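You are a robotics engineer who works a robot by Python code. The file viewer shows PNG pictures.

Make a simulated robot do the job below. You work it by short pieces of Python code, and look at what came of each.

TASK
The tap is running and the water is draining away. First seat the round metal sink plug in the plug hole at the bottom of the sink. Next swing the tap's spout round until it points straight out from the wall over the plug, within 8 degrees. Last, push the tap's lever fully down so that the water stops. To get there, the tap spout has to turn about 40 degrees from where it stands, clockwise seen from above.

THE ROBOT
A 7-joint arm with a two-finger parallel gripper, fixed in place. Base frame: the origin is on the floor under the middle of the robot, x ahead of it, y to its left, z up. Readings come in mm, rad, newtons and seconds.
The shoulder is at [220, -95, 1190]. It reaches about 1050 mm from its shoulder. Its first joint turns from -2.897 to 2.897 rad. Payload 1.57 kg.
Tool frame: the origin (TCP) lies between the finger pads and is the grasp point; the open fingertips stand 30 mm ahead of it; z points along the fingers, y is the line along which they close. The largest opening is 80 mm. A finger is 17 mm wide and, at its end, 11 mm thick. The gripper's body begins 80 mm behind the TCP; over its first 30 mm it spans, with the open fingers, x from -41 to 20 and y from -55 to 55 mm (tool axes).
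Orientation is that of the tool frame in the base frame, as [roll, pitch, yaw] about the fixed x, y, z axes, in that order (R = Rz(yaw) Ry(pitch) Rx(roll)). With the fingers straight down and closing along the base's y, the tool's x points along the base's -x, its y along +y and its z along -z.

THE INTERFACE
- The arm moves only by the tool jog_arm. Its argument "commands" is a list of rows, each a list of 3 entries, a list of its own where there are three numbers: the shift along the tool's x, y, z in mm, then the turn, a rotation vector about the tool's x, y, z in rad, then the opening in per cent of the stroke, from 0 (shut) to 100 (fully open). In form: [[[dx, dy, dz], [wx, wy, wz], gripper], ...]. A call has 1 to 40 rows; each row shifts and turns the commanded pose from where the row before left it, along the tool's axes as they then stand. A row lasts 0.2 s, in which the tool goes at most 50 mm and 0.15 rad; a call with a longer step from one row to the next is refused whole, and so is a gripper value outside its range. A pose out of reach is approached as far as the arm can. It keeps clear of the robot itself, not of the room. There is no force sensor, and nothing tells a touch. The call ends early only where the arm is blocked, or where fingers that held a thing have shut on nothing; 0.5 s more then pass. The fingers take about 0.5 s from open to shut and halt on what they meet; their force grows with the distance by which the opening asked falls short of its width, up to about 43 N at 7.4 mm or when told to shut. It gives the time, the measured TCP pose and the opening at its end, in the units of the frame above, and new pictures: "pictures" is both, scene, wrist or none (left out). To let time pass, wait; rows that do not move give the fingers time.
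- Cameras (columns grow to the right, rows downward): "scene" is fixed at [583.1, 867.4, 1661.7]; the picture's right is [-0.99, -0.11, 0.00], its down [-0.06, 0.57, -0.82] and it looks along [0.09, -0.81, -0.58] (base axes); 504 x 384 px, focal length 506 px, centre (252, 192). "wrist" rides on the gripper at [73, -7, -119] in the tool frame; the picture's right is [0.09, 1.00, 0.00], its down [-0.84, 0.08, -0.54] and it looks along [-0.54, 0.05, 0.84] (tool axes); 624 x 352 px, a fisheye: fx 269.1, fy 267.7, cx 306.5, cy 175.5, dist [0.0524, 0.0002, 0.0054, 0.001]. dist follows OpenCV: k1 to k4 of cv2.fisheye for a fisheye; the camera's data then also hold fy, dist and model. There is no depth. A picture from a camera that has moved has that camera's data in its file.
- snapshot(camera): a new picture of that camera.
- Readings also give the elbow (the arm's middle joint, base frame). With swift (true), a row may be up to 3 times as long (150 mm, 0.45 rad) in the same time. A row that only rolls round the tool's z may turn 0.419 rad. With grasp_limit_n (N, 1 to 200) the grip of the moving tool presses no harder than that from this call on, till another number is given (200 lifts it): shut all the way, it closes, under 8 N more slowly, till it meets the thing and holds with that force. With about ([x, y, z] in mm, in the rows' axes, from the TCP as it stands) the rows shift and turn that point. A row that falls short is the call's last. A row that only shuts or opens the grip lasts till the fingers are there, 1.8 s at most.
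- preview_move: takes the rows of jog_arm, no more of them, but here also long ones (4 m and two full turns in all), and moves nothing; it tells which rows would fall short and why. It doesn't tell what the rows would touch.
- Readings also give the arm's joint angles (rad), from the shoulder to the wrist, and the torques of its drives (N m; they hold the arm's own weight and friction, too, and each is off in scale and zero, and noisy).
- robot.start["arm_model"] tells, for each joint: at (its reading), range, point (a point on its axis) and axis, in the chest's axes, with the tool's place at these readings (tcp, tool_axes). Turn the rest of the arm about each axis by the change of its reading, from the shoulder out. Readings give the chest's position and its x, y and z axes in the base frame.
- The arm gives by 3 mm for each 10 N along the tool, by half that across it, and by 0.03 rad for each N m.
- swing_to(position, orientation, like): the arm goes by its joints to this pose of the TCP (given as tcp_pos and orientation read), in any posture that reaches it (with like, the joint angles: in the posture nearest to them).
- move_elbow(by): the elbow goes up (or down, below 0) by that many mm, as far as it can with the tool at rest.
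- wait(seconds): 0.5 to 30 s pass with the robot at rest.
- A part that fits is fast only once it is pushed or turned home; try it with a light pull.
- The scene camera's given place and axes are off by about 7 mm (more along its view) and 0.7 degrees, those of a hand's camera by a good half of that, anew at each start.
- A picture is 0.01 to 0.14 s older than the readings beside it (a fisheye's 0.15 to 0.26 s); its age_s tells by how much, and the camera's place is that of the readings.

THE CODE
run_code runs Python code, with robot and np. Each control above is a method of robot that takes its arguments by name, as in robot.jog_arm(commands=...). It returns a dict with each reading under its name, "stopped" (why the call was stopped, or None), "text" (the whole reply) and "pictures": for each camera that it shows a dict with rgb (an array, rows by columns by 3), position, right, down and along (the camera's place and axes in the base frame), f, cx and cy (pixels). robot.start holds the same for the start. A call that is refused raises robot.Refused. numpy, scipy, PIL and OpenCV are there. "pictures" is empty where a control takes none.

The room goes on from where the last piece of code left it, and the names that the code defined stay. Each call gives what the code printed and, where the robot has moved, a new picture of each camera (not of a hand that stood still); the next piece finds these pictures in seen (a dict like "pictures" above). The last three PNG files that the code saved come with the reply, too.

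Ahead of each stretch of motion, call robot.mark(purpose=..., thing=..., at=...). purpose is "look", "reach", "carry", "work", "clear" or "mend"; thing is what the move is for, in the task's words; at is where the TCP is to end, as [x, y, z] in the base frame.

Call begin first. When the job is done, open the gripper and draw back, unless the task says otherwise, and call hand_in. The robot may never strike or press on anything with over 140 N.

Request:
begin()

```text
The code runs in /workdir/runs/start0.
clock: 0.0
tcp_pos: [411.6, 413.4, 1333.9]
orientation: [3.141, -0.002, 3.141]
gripper_width: 80.0
joint angles: [-1.216, 0.274, -0.009, 1.499, -0.489, 1.637, 0.716]
joint torques: [0.99, -25.96, -0.72, -6.71, 0.21, -0.36, -0.22]
elbow: [276.1, 50.5, 1597.6]
chest position: [219.6, 1.0, 1189.2]
chest axes: [[1.0, -0.0002, -0.0007], [0.0002, 1.0, -0.0004], [0.0007, 0.0004, 1.0]]
at 0 s; pictures: scene, wrist
```

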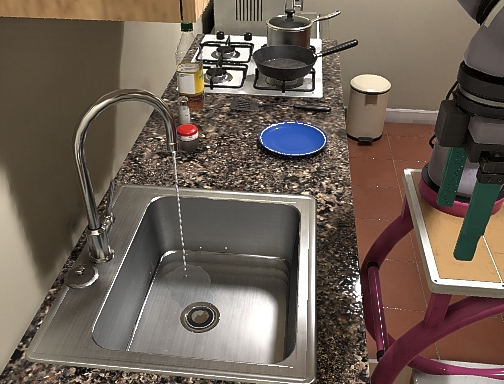

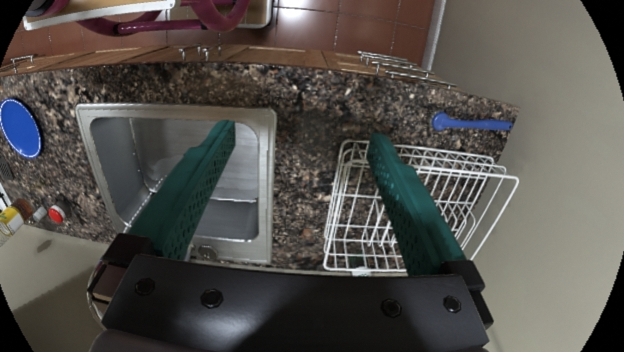

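```python
from PIL import Image
import cv2, json
s=robot.start
print({k:v for k,v in s.items() if k not in('pictures',)})
for c,p in s['pictures'].items():
    print(c,{k:v for k,v in p.items() if k!='rgb'})
def up(p,name,box=None,sc=3):
    im=Image.fromarray(p['rgb'] if isinstance(p,dict) else p)
    if box: im=im.crop(box)
    im=im.resize((int(im.width*sc),int(im.height*sc)),Image.BICUBIC); im.save(name)
up(s['pictures']['scene'],'a.png',sc=3)
up(s['pictures']['scene'],'b.png',(40,70,240,350),sc=5)
up(s['pictures']['wrist'],'c.png',sc=2.5)
```

```text
{'stopped': None, 'text': 'clock: 0.0\ntcp_pos: [411.6, 413.4, 1333.9]\norientation: [3.141, -0.002, 3.141]\ngripper_width: 80.0\njoint angles: [-1.216, 0.274, -0.009, 1.499, -0.489, 1.637, 0.716]\njoint torques: [0.99, -25.96, -0.72, -6.71, 0.21, -0.36, -0.22]\nelbow: [276.1, 50.5, 1597.6]\nchest position: [219.6, 1.0, 1189.2]\nchest axes: [[1.0, -0.0002, -0.0007], [0.0002, 1.0, -0.0004], [0.0007, 0.0004, 1.0]]', 'clock': 0.0, 'tcp_pos': [411.6, 413.4, 1333.9], 'orientation': [3.141, -0.002, 3.141], 'gripper_width': 80.0, 'joint angles': [-1.216, 0.274, -0.009, 1.499, -0.489, 1.637, 0.716], 'joint torques': [0.99, -25.96, -0.72, -6.71, 0.21, -0.36, -0.22], 'elbow': [276.1, 50.5, 1597.6], 'chest position': [219.6, 1.0, 1189.2], 'chest axes': [[1.0, -0.0002, -0.0007], [0.0002, 1.0, -0.0004], [0.0007, 0.0004, 1.0]], 'arm_model': {'at': [-1.21649, 0.27314, -0.0089, 1.49889, -0.48834, 1.63764, 0.71646], 'range': [[-2.86234, 2.86234], [-1.46608, 2.05949], [-2.56563, 2.56563], [0.03491, 2.56563], [-2.86234, 2.86234], [-2.86234, 2.86234], [-3.00197, 3.00197]], 'point': [[-0.8, -95.4, -149.4], [-0.9, -95.4, 0.6], [11.2, -62.5, 126.2], [53.4, 50.9, 408.2], [99.1, 171.5, 423.4], [190.5, 411.5, 371.2], [190.5, 411.5, 301.2]], 'axis':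 [[0.0007, 0.0004, -1.0], [-0.9379, 0.347, -0.0006], [0.0929, 0.2527, 0.9631], [-0.9348, 0.3551, -0.003], [0.3485, 0.9159, -0.1993], [-0.5682, 0.6535, -0.5001], [0.0005, 0.0006, -1.0]], 'slides': [False, False, False, False, False, False, False], 'tcp': [190.6, 411.6, 146.2], 'tool_axes': [[-1.0, 0.0003, -0.0005], [0.0003, 1.0, 0.0006], [0.0005, 0.0006, -1.0]]}}
scene {'position': array([ 583.1,  867.4, 1661.7]), 'right': array([-0.994 , -0.1098,  0.    ]), 'down': array([-0.0632,  0.5725, -0.8174]), 'along': array([ 0.0897, -0.8125, -0.576 ]), 'f': 505.6, 'cx': 252.0, 'cy': 192.0, 'age_s': 0.101}
wrist {'position': array([ 337.8,  404.2, 1453.7]), 'right': array([-9.270e-02,  9.957e-01,  4.000e-04]), 'down': array([0.8366, 0.0777, 0.5421]), 'along': array([ 0.5398,  0.0507, -0.8403]), 'f': 269.1, 'cx': 306.5, 'cy': 175.5, 'fy': 267.7, 'dist': array([0.0524, 0.0002, 0.0054, 0.001 ]), 'model': 'fisheye', 'age_s': 0.205}
at 0 s; pictures: a.png, b.png, c.png
```

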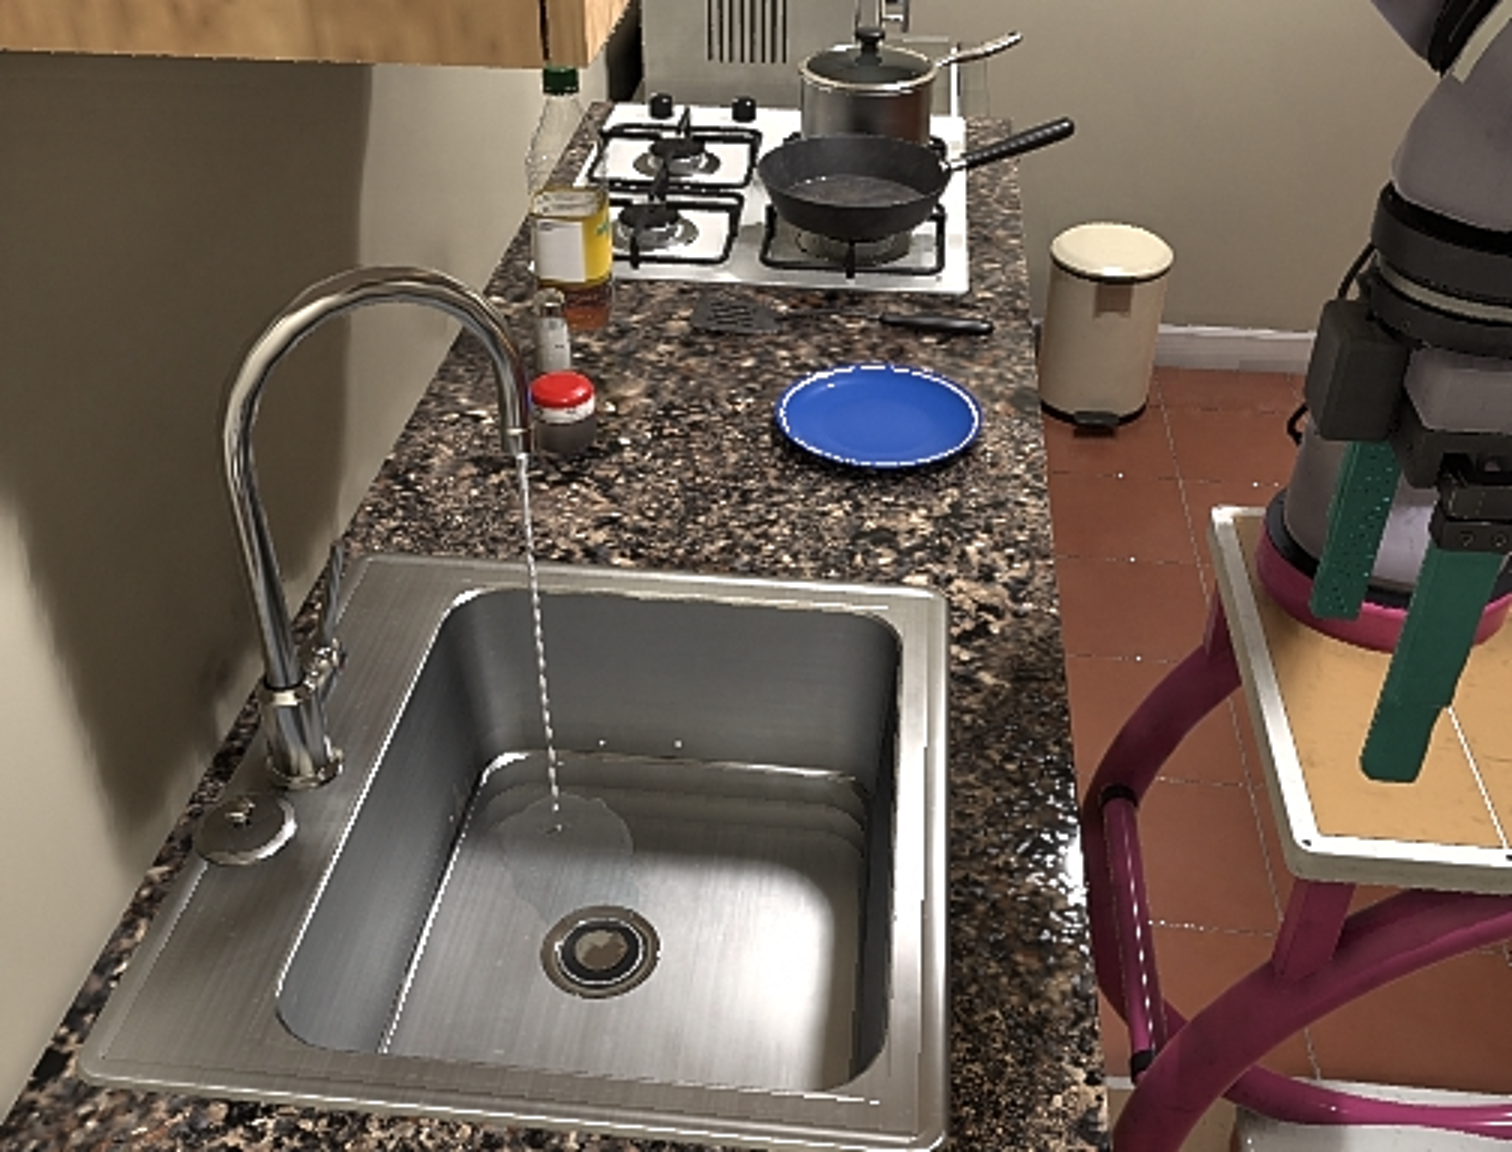

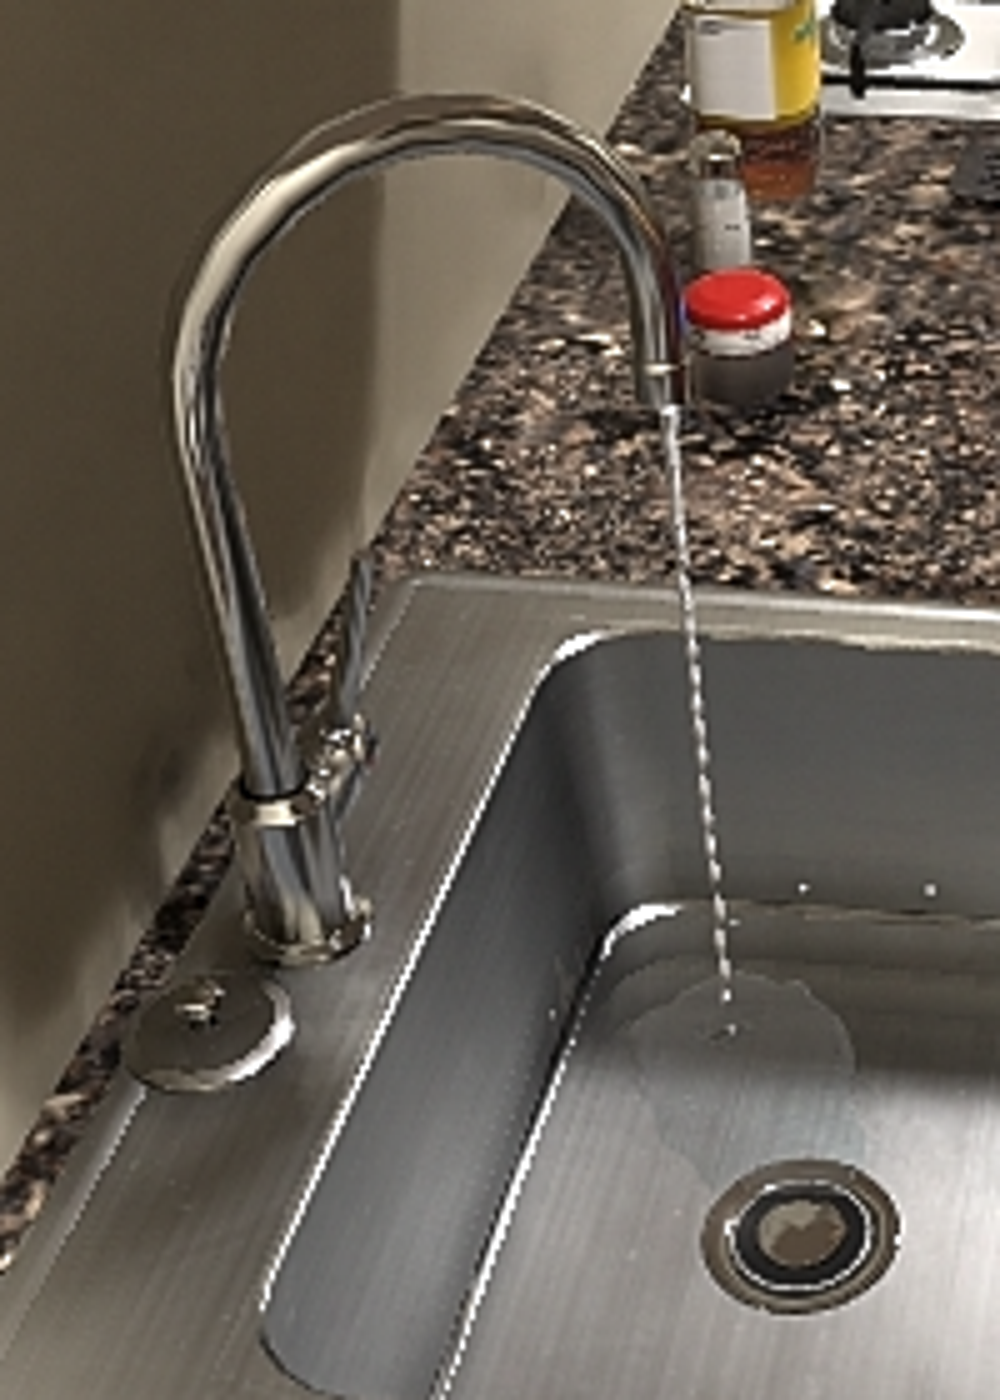

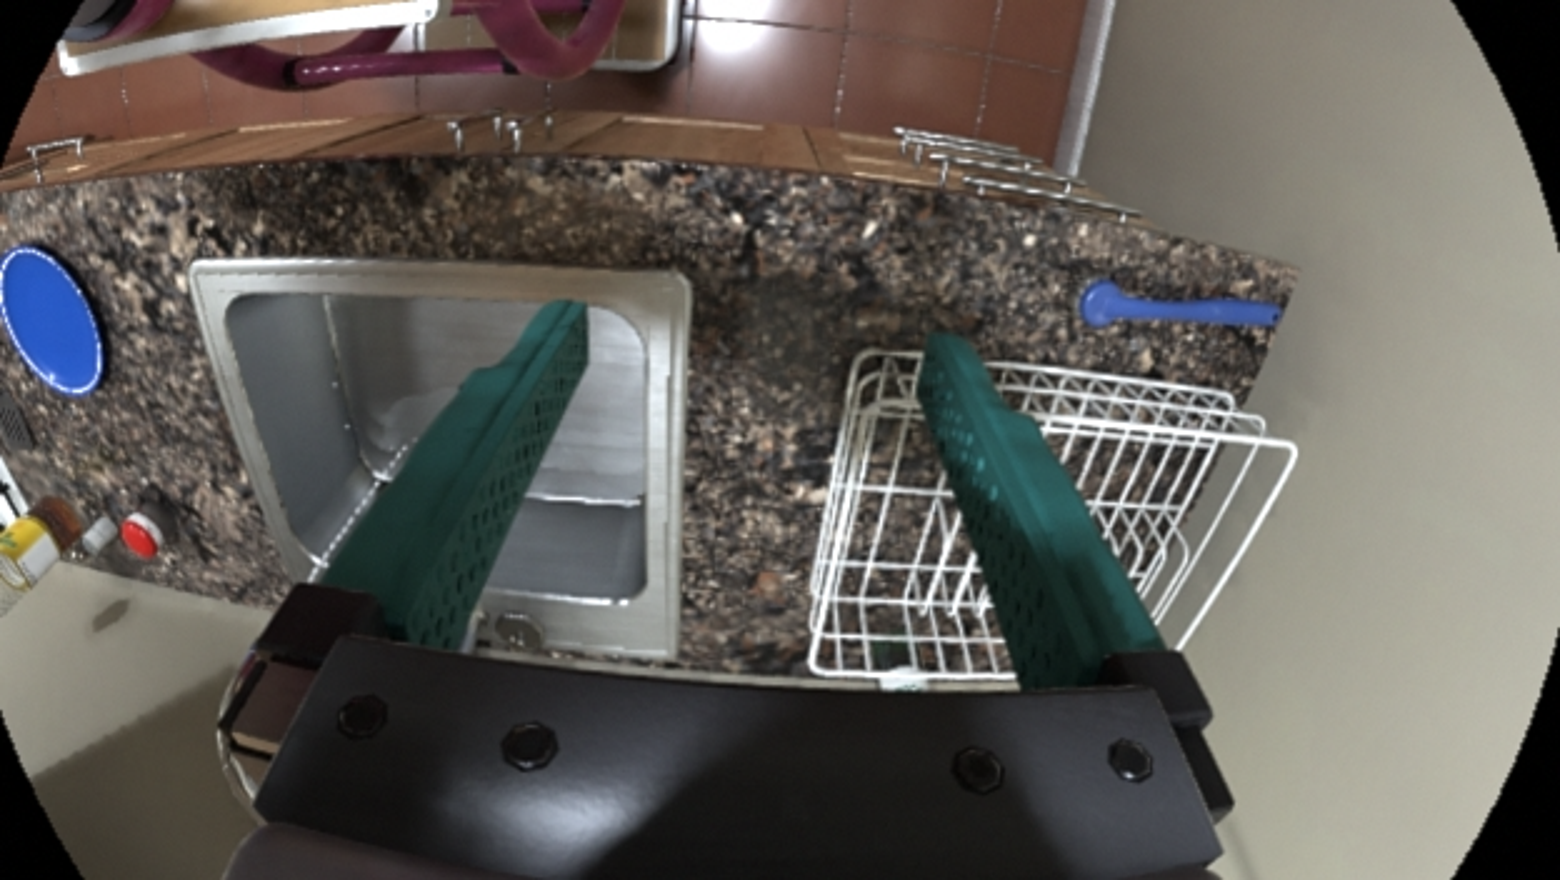

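```python
from scipy.spatial.transform import Rotation as Rot
from scipy.optimize import least_squares
def axes(p): return np.array([p['right'],p['down'],p['along']],float)
def ray(p,uv):
    u,v=uv
    if p.get('model')=='fisheye':
        x=(u-p['cx'])/p['f']; y=(v-p['cy'])/p['fy']; td=np.hypot(x,y); k=p['dist']; t=td
        for _ in range(30): t=td/(1+k[0]*t**2+k[1]*t**4+k[2]*t**6+k[3]*t**8)
        d=np.array([np.sin(t)*x/max(td,1e-9),np.sin(t)*y/max(td,1e-9),np.cos(t)])
    else:
        d=np.array([(u-p['cx'])/p['f'],(v-p['cy'])/p['f'],1.])
    d=axes(p).T@d
    return np.array(p['position'],float),d/np.linalg.norm(d)
def proj(p,X):
    X=np.atleast_2d(np.array(X,float)); c=(X-p['position'])@axes(p).T
    if p.get('model')=='fisheye':
        r=np.hypot(c[:,0],c[:,1]); t=np.arctan2(r,c[:,2]); k=p['dist']
        td=t*(1+k[0]*t**2+k[1]*t**4+k[2]*t**6+k[3]*t**8)
        o=np.stack([p['cx']+p['f']*td*c[:,0]/r,p['cy']+p['fy']*td*c[:,1]/r],1)
    else: o=np.stack([p['cx']+p['f']*c[:,0]/c[:,2],p['cy']+p['f']*c[:,1]/c[:,2]],1)
    return o[0] if len(o)==1 else o
def tri(*obs):
    A=np.zeros((3,3));b=np.zeros(3);R=[]
    for p,uv in obs:
        o,d=ray(p,uv);M=np.eye(3)-np.outer(d,d);A+=M;b+=M@o;R.append((o,M))
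    X=np.linalg.solve(A,b)
    return X.round(1),[round(float(np.linalg.norm(M@(X-o))),1) for o,M in R]
def onz(p,uv,z):
    o,d=ray(p,uv);return (o+d*(z-o[2])/d[2]).round(1)
def onax(p,uv,ax,z):
    o,d=ray(p,uv);return (o+d*(z-o[ax])/d[ax]).round(1)
S0=s['pictures']['scene'];W0=s['pictures']['wrist']
f=lambda a,b:tri((S0,np.array(a)/3),(W0,np.array(b)/2.5))
print('plate',f((879,416),(52,320)))
print('redlid',f((561,388),(139,537)))
print('plug',f((245,828),(519,631)))
print('corner front -y',f((946,590),(193,262)))
print('corner front +y',f((945,1148),(688,274)))
print('corner back +y',f((80,1075),(678,657)))
up(W0,'c.png',(60,180,300,340),sc=6)
up(S0,'b.png',(55,170,135,300),sc=10)
```

```text
plate (array([ 605. , -482.3,  901.3]), [9.7, 9.7])
redlid (array([ 920.3, -434.8,  941.2]), [8.4, 8.4])
plug (array([1023.6,  143.2,  900.6]), [2.6, 2.6])
corner front -y (array([ 533.5, -177.9,  908.7]), [9.2, 9.2])
corner front +y (array([530.6, 353.4, 912.1]), [4.4, 4.4])
corner back +y (array([1040.2,  353.8,  903.6]), [2.5, 2.5])
at 0 s; pictures: c.png, b.png
```

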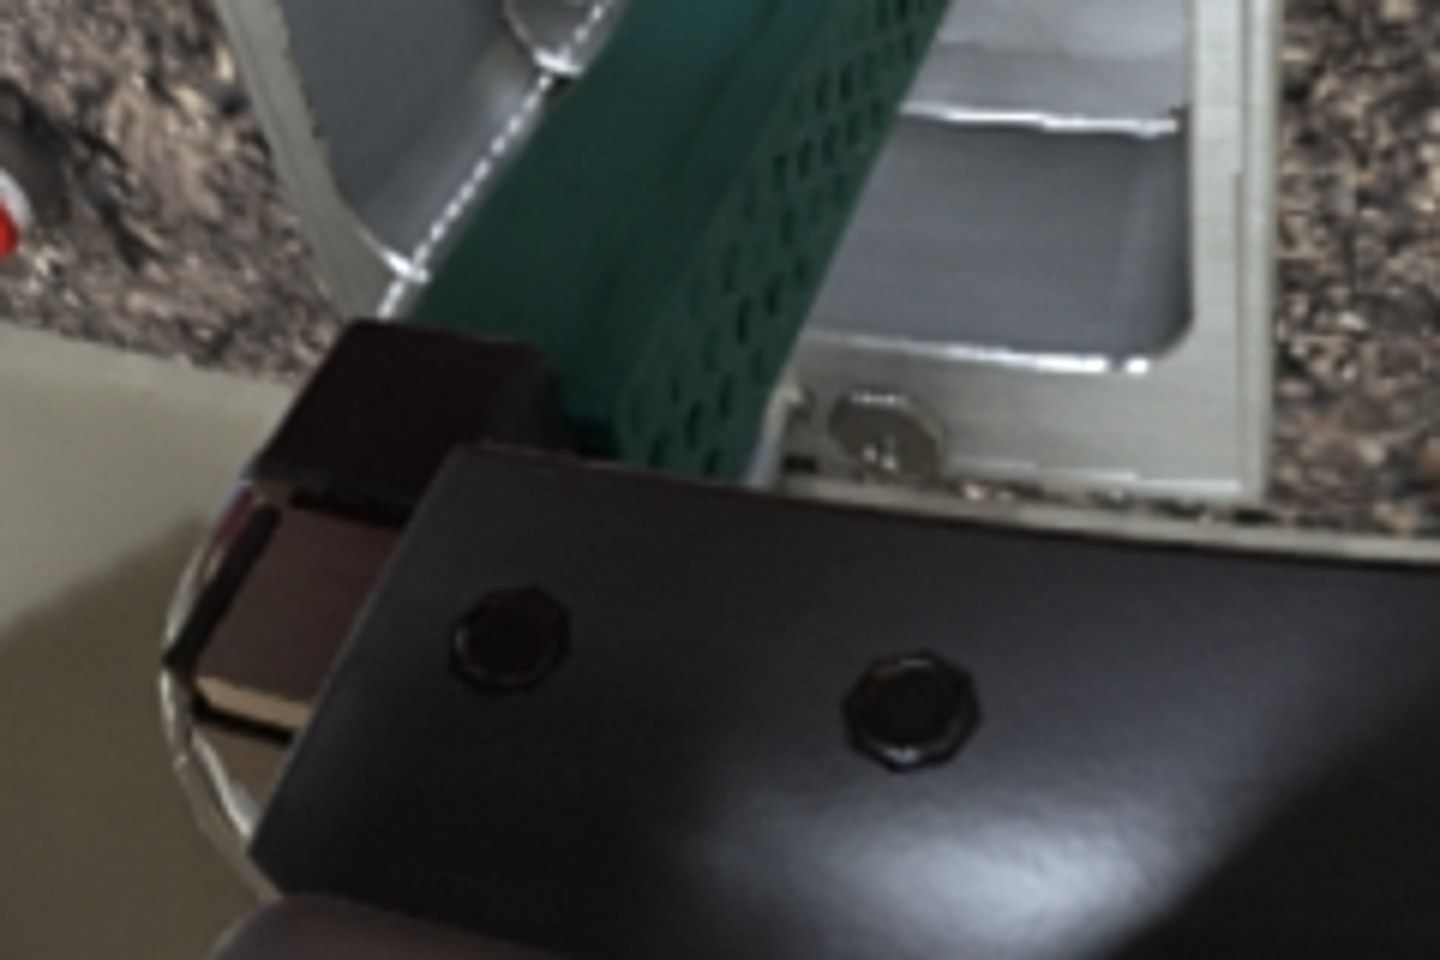

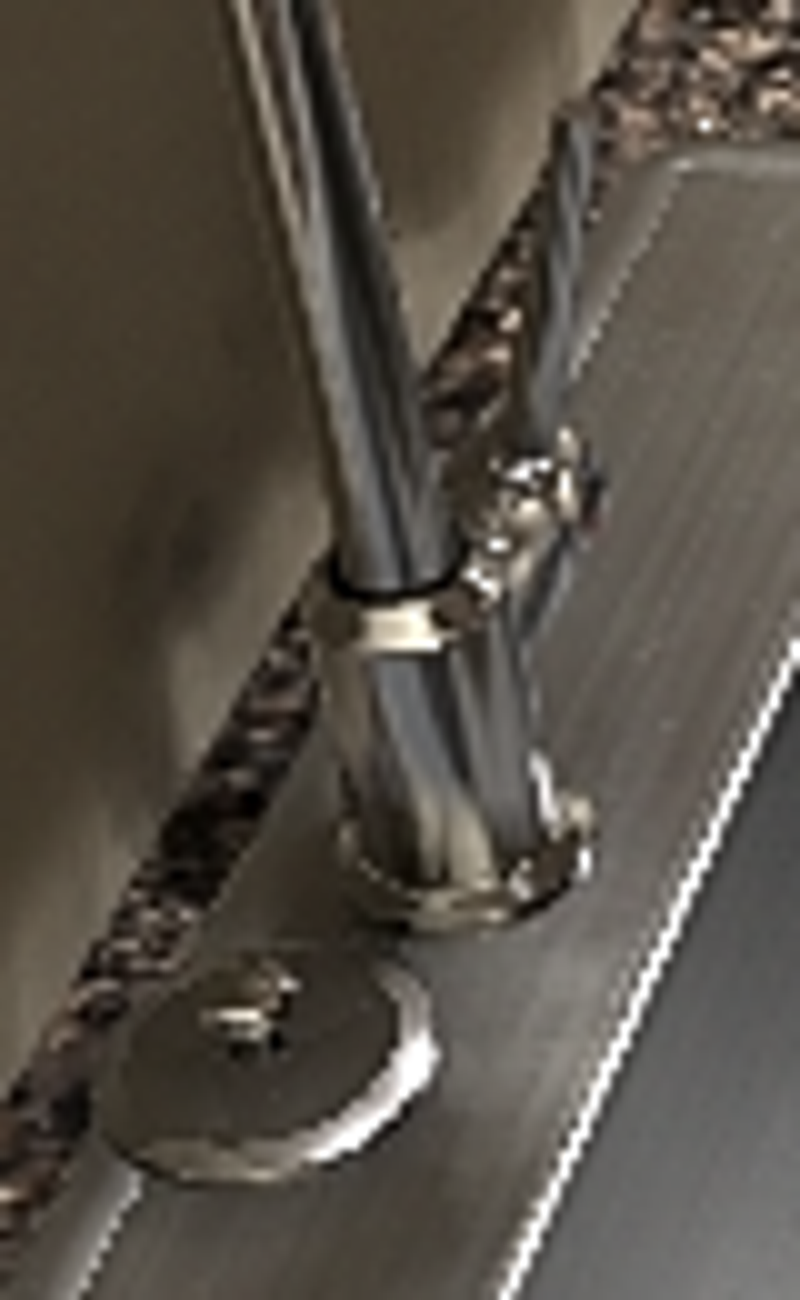

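```python
for z in (895,905):
  print('z',z)
  for n,uv in dict(base=(101.3,255),plugc=(81.6,276.3),plugL=(64.5,279),plugR=(99,275),wall1=(0,377),wall2=(119,170),c1=(315,196.5),c2=(315,383),c3=(26,358),c4=(121,184),in1=(152,199),in2=(301,206),in3=(296,363),in4=(91,345),edge1=(349,180),edge2=(369,380)).items(): print(n,onz(S0,uv,z))
for z in (680,700,720,740): print('drain',onz(S0,(200,317),z),onz(S0,(180.5,317),z),'stream',onz(S0,(186,276),z))
for n,uv in dict(bodytop=(94.5,229),up=(78.5,150)).items(): print(n,onax(S0,uv,1,85))
for n,uv in dict(levtip=(112.7,181),levbase=(108,218)).items(): print(n,onax(S0,uv,0,1000))
for n,uv in dict(cab=(195,22),cab2=(0,17)).items(): print(n,[onz(S0,uv,z) for z in (1350,1400,1450)])
```

```text
z 895
base [1010.8   66.1  895. ]
plugc [1028.9  135.4  895. ]
plugL [1061.8  147.1  895. ]
plugR [993.5 127.6 895. ]
wall1 [1075.5  387.   895. ]
wall2 [1085.2 -279.6  895. ]
c1 [ 537.5 -211.9  895. ]
c2 [532.8 338.9 895. ]
c3 [1049.1  344.9  895. ]
c4 [1057.3 -212.5  895. ]
in1 [ 955.7 -154.6  895. ]
in2 [ 572.4 -166.5  895. ]
in3 [566.8 302.2 895. ]
in4 [943.6 304.7 895. ]
edge1 [ 446.  -299.5  895. ]
edge2 [440.4 322.8 895. ]
z 905
base [1005.2   76.6  905. ]
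plugc [1023.1  145.   905. ]
plugL [1055.6  156.5  905. ]
plugR [988.1 137.2 905. ]
wall1 [1069.1  393.3  905. ]
wall2 [1078.7 -264.7  905. ]
c1 [ 538.1 -197.8  905. ]
c2 [533.5 345.8 905. ]
c3 [1043.1  351.7  905. ]
c4 [1051.1 -198.5  905. ]
in1 [ 950.8 -141.2  905. ]
in2 [ 572.5 -153.   905. ]
in3 [567.  309.6 905. ]
in4 [938.9 312.  905. ]
edge1 [ 447.8 -284.3  905. ]
edge2 [442.2 329.9 905. ]
drain [805.5  35.1 680. ] [853.9  40.5 680. ] stream [ 871.3 -102.2  680. ]
drain [801.   52.1 700. ] [848.4  57.3 700. ] stream [865.4 -82.5 700. ]
drain [796.5  69.  720. ] [842.9  74.1 720. ] stream [859.5 -62.7 720. ]
drain [791.9  86.  740. ] [837.4  91.  740. ] stream [853.7 -43.  740. ]
bodytop [1002.5   85.   986.2]
up [ 997.9   85.  1178.3]
levtip [1000.   -40.5 1024. ]
levbase [1000.    19.3  964.5]
cab [array([ 813.9, -159.9, 1350. ]), array([ 776.9,    4.8, 1400. ]), array([ 739.9,  169.6, 1450. ])]
cab2 [array([1228.7, -149.3, 1350. ]), array([1125.1,   13.8, 1400. ]), array([1021.6,  176.9, 1450. ])]
at 0 s; pictures: none, as the robot has not moved
```

```python
from PIL import ImageDraw
def Rof(r): return Rot.from_euler('xyz',r['orientation']).as_matrix()
def over(p,pts,name,box=None,sc=3,lines=()):
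    im=Image.fromarray(p['rgb']); box=box or (0,0,im.width,im.height)
    im=im.crop(box); im=im.resize((int(im.width*sc),int(im.height*sc)),Image.BICUBIC); d=ImageDraw.Draw(im)
    g=lambda X:(np.atleast_2d(proj(p,X))+0.5-np.array(box[:2]))*sc
    if len(pts):
      for q in g(pts): d.ellipse([q[0]-2,q[1]-2,q[0]+2,q[1]+2],fill='red')
    for L in lines: d.line([tuple(q) for q in g(L)],fill='yellow')
    im.save(name)
R0=Rof(s);P0=np.array(s['tcp_pos'])
L=[]
for z in (-80,-110,-140,-170,-225):
    L.append([P0+R0@np.array([50*np.cos(a),50*np.sin(a),z]) for a in np.linspace(0,6.283,40)])
tips=[P0+R0@np.array([x,y,30]) for x in(-8.5,8.5) for y in(-51,-40,40,51)]
over(S0,tips,'a.png',(380,0,504,280),5,L)
over(W0,tips,'b.png',(180,90,440,220),5)
am=s['arm_model'];CH=np.array(s['chest position'])
def fk(q):
    Rr=np.eye(3);t=np.zeros(3);pts=[]
    for i in range(7):
        a=np.array(am['axis'][i]);a/=np.linalg.norm(a);p=np.array(am['point'][i])
        pts.append(Rr@p+t+CH)
        Ri=Rot.from_rotvec(a*(q[i]-am['at'][i])).as_matrix()
        t=Rr@(p-Ri@p)+t;Rr=Rr@Ri
    return Rr@np.array(am['tcp'])+t+CH,Rr@np.array(am['tool_axes']).T,np.array(pts)
for q4 in (0.035,0.2,0.4,0.6,0.8):
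    q=list(am['at']);q[3]=q4;_,_,pt=fk(q);print(q4,np.linalg.norm(pt[5]-pt[1]))
def ori(yaw,lean,roll=0):
    # fingers lean from straight down toward heading yaw
    return (Rot.from_euler('z',yaw,degrees=True)*Rot.from_euler('y',-lean,degrees=True)).as_matrix()@np.diag([-1.,1,-1])@Rot.from_euler('z',roll,degrees=True).as_matrix()
def rowto(P,R,P2,R2,g): return [(R.T@(np.array(P2)-P)).tolist(),Rot.from_matrix(R.T@R2).as_rotvec().tolist(),float(g)]
r=robot.preview_move(commands=[rowto(P0,R0,[760,230,1120],ori(-25,22),60),rowto(np.array([760,230,1120.]),ori(-25,22),[1005,160,950],ori(-25,22),60)])
print(r)
```

```text
0.035 821.2761131176617
0.2 824.0047338651109
0.4 819.8250269516808
0.6 807.4834145547969
0.8 787.1045937364174
{'stopped': None, 'text': 'every row is in reach', 'every row is in reach': '', 'pictures': {}}
at 0 s; pictures: scene, wrist, a.png, b.png
```

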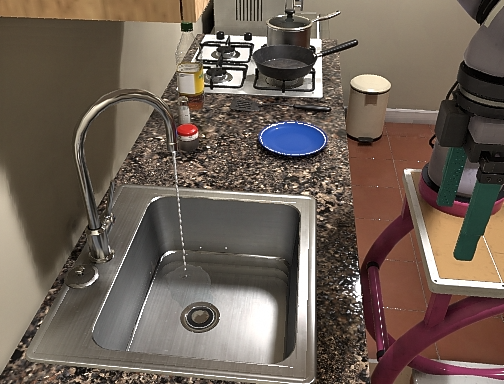

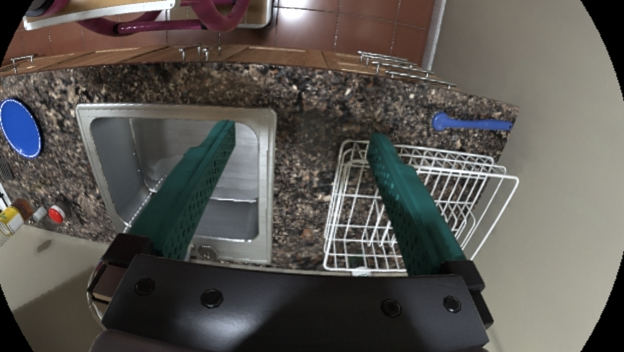

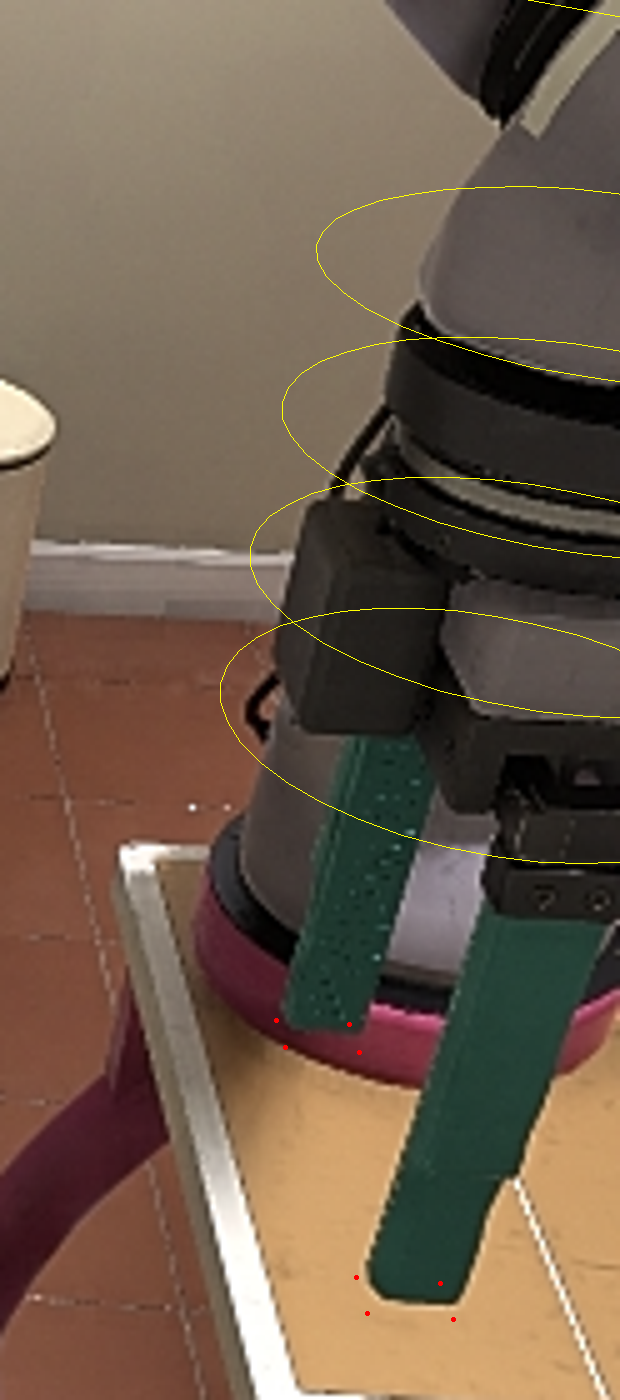

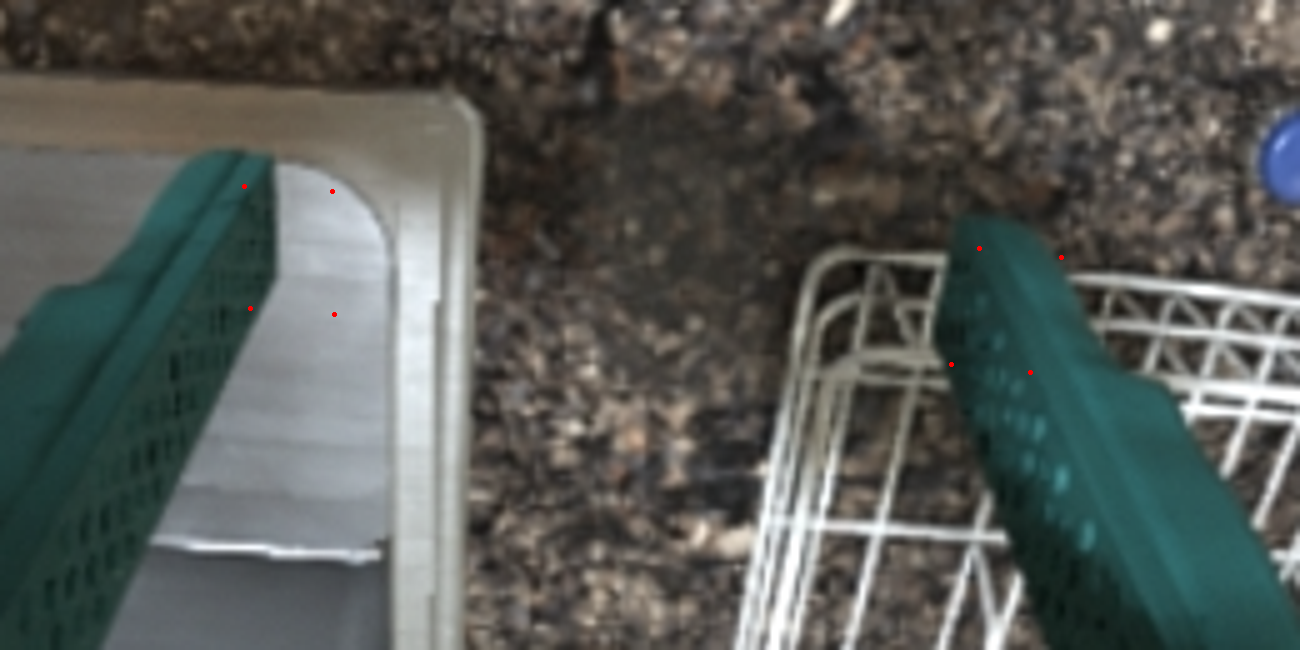

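```python
from scipy.spatial.transform import Slerp
cur=dict(P=P0.copy(),R=R0.copy(),g=100.)
LOG=[]
def show(r):
    print({k:r[k] for k in('stopped','clock','tcp_pos','orientation','gripper_width','joint angles','joint torques','elbow')})
def rows_from(poses):
    P,R=cur['P'],cur['R'];rows=[]
    for P2,R2,g in poses:
        rows.append(rowto(P,R,P2,R2,g));P,R=np.array(P2),R2
    return rows
def ease(t): return 0.5-0.5*np.cos(np.pi*t)
def line(P2,R2=None,g=None,v=35,w=0.1,n=None):
    P,R,g0=cur['P'],cur['R'],cur['g'];P2=np.array(P2,float);R2=R if R2 is None else R2;g=g0 if g is None else g
    a=Rot.from_matrix(R.T@R2).as_rotvec()
    n=n or max(2,int(np.ceil(1.57*max(np.linalg.norm(P2-P)/v,np.linalg.norm(a)/w))))
    return [(P+(P2-P)*e,R@Rot.from_rotvec(a*e).as_matrix(),g) for e in ease(np.arange(1,n+1)/n)]
def run(poses,**kw):
    r=robot.jog_arm(commands=rows_from(poses),**kw)
    if r['stopped']: cur.update(P=np.array(r['tcp_pos']),R=Rof(r),g=poses[-1][2]); print(r['text'])
    else: cur.update(P=np.array(poses[-1][0]),R=poses[-1][1],g=poses[-1][2])
    show(r);print('err',(np.array(r['tcp_pos'])-cur['P']).round(1),Rot.from_matrix(Rof(r)@cur['R'].T).as_rotvec().round(3));LOG.append(r);return r
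Rg=ori(-25,22)
ps=line([730,245,1105],Rg,100,v=42)
print(robot.preview_move(commands=rows_from(ps))['text'])
robot.mark(purpose='reach',thing='sink plug',at=[1005,155,950])
r1=run(ps,pictures='both');S1=r1['pictures']['scene'];W1=r1['pictures']['wrist']
up(W1,'a.png',sc=2.5);up(S1,'b.png',sc=2.5)
```

```text
every row is in reach
{'stopped': None, 'clock': 4.3, 'tcp_pos': [730.4, 243.7, 1106.9], 'orientation': [3.138, 0.382, 2.709], 'gripper_width': 80.0, 'joint angles': [-0.927, 0.555, -0.29, 1.761, -0.513, 0.808, 1.133], 'joint torques': [0.98, -32.29, -3.79, -5.22, -0.04, -0.53, -0.25], 'elbow': [384.7, 108.0, 1537.5]}
err [ 0.4 -1.3  1.9] [0.004 0.    0.005]
at 4 s; pictures: scene, wrist, a.png, b.png
```

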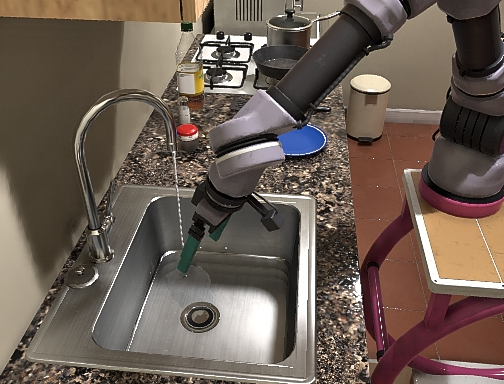

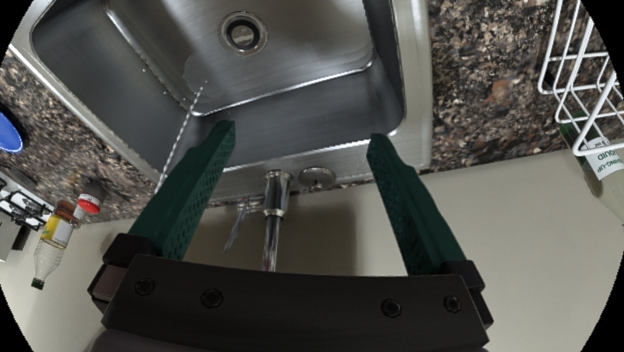

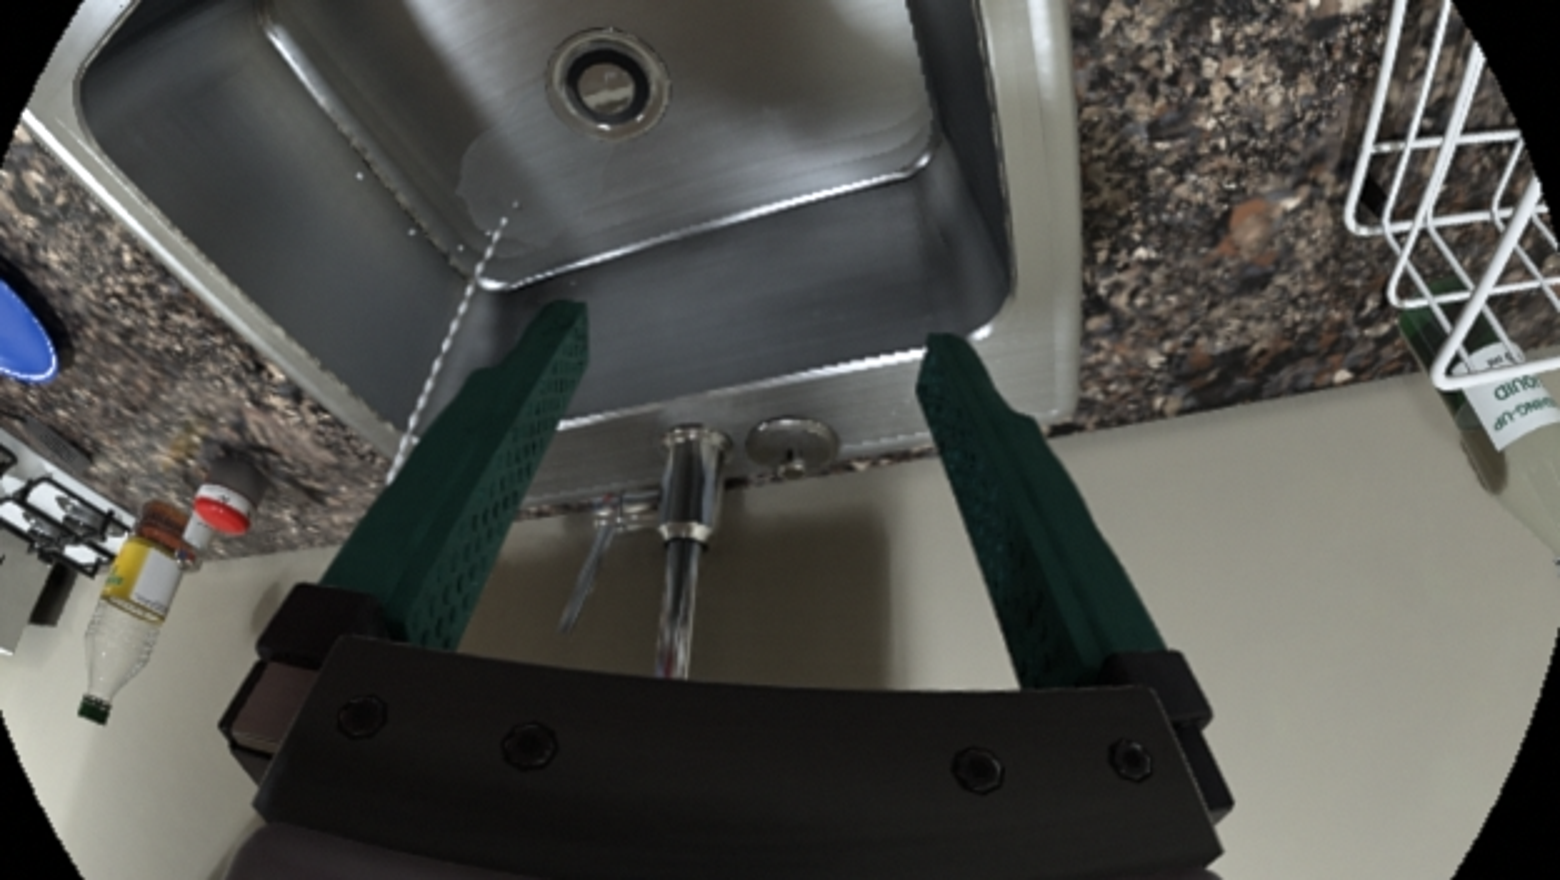

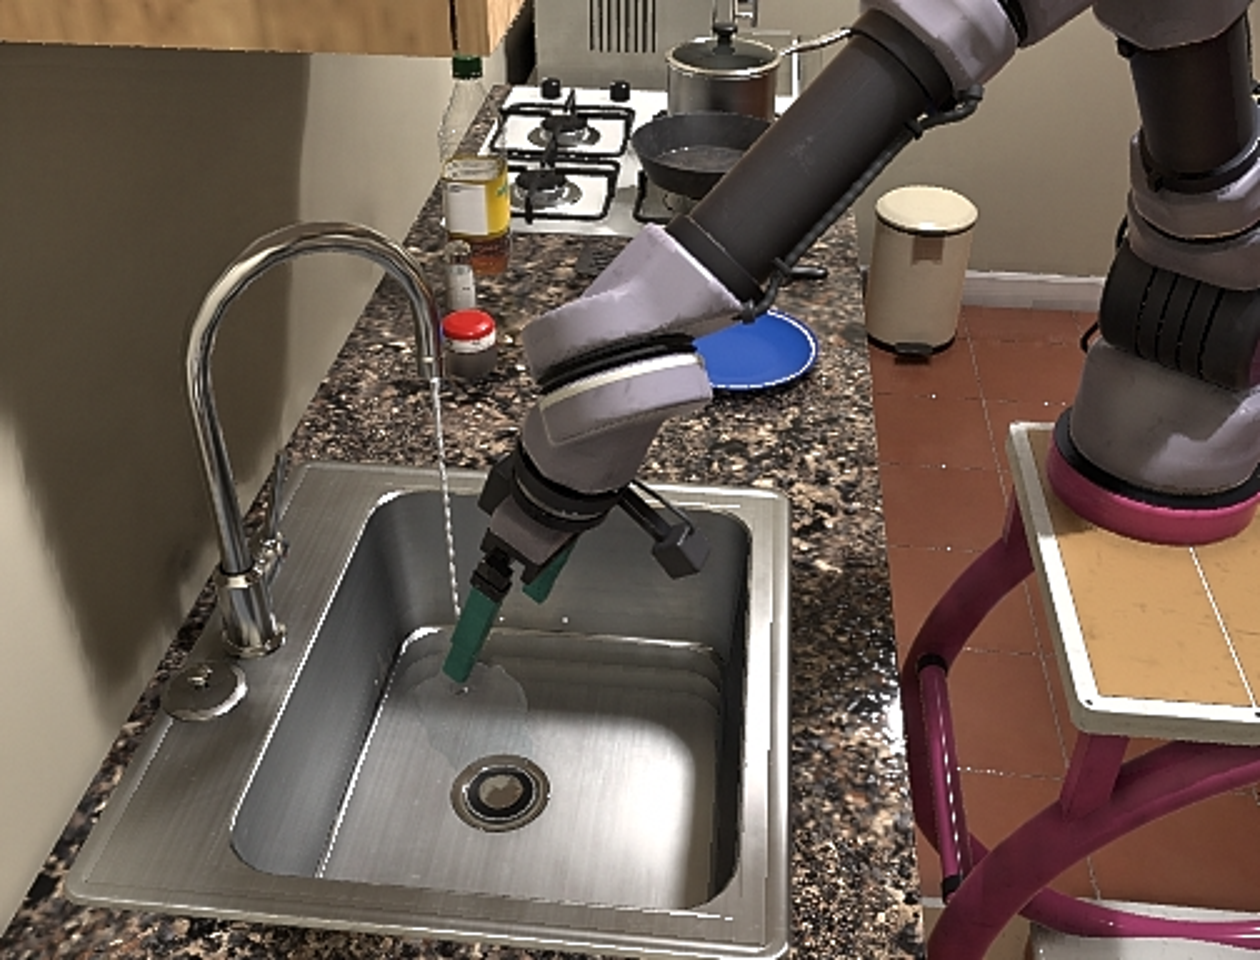

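```python
def snap(c,n=3):
    ps=[robot.snapshot(camera=c) for _ in range(n)]
    p=dict(ps[-1]['pictures'][c]);p['rgb']=np.mean([q['pictures'][c]['rgb'] for q in ps],0).astype(np.uint8)
    p['r']={k:v for k,v in ps[-1].items() if k!='pictures'}
    return p
W1=snap('wrist');print(W1['r'],W1['position'],r1['pictures']['wrist']['position'])
def grid(p,name,box,sc,step=10,gam=0.8,pts=(),lines=()):
    a=(255*(p['rgb']/255.)**gam).astype(np.uint8)
    im=Image.fromarray(a).crop(box);im=im.resize((int(im.width*sc),int(im.height*sc)),Image.BICUBIC);d=ImageDraw.Draw(im)
    for u in range((box[0]//step+1)*step,box[2],step):
        x=(u+.5-box[0])*sc;d.line([x,0,x,8],fill='yellow');d.text((x+2,8),str(u),fill='yellow')
        for v in range((box[1]//step+1)*step,box[3],step):
            y=(v+.5-box[1])*sc;d.ellipse([x-1,y-1,x+1,y+1],fill='cyan')
    for v in range((box[1]//step+1)*step,box[3],step):
        y=(v+.5-box[1])*sc;d.line([0,y,8,y],fill='yellow');d.text((10,y-5),str(v),fill='yellow')
    g=lambda X:(np.atleast_2d(proj(p,X))+0.5-np.array(box[:2]))*sc
    if len(pts):
      for q in g(pts): d.ellipse([q[0]-3,q[1]-3,q[0]+3,q[1]+3],fill='red')
    for L in lines: d.line([tuple(q) for q in g(L)],fill='red')
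    im.save(name)
grid(W1,'a.png',(210,155,350,275),10)
grid(W1,'b.png',(180,0,280,100),10)
grid(S0,'c.png',(160,260,240,345),10)
```

```text
{'stopped': None, 'text': 'taken', 'taken': ''} [ 624.8  284.5 1190.8] [ 624.8  284.5 1190.8]
at 4 s; pictures: a.png, b.png, c.png
```

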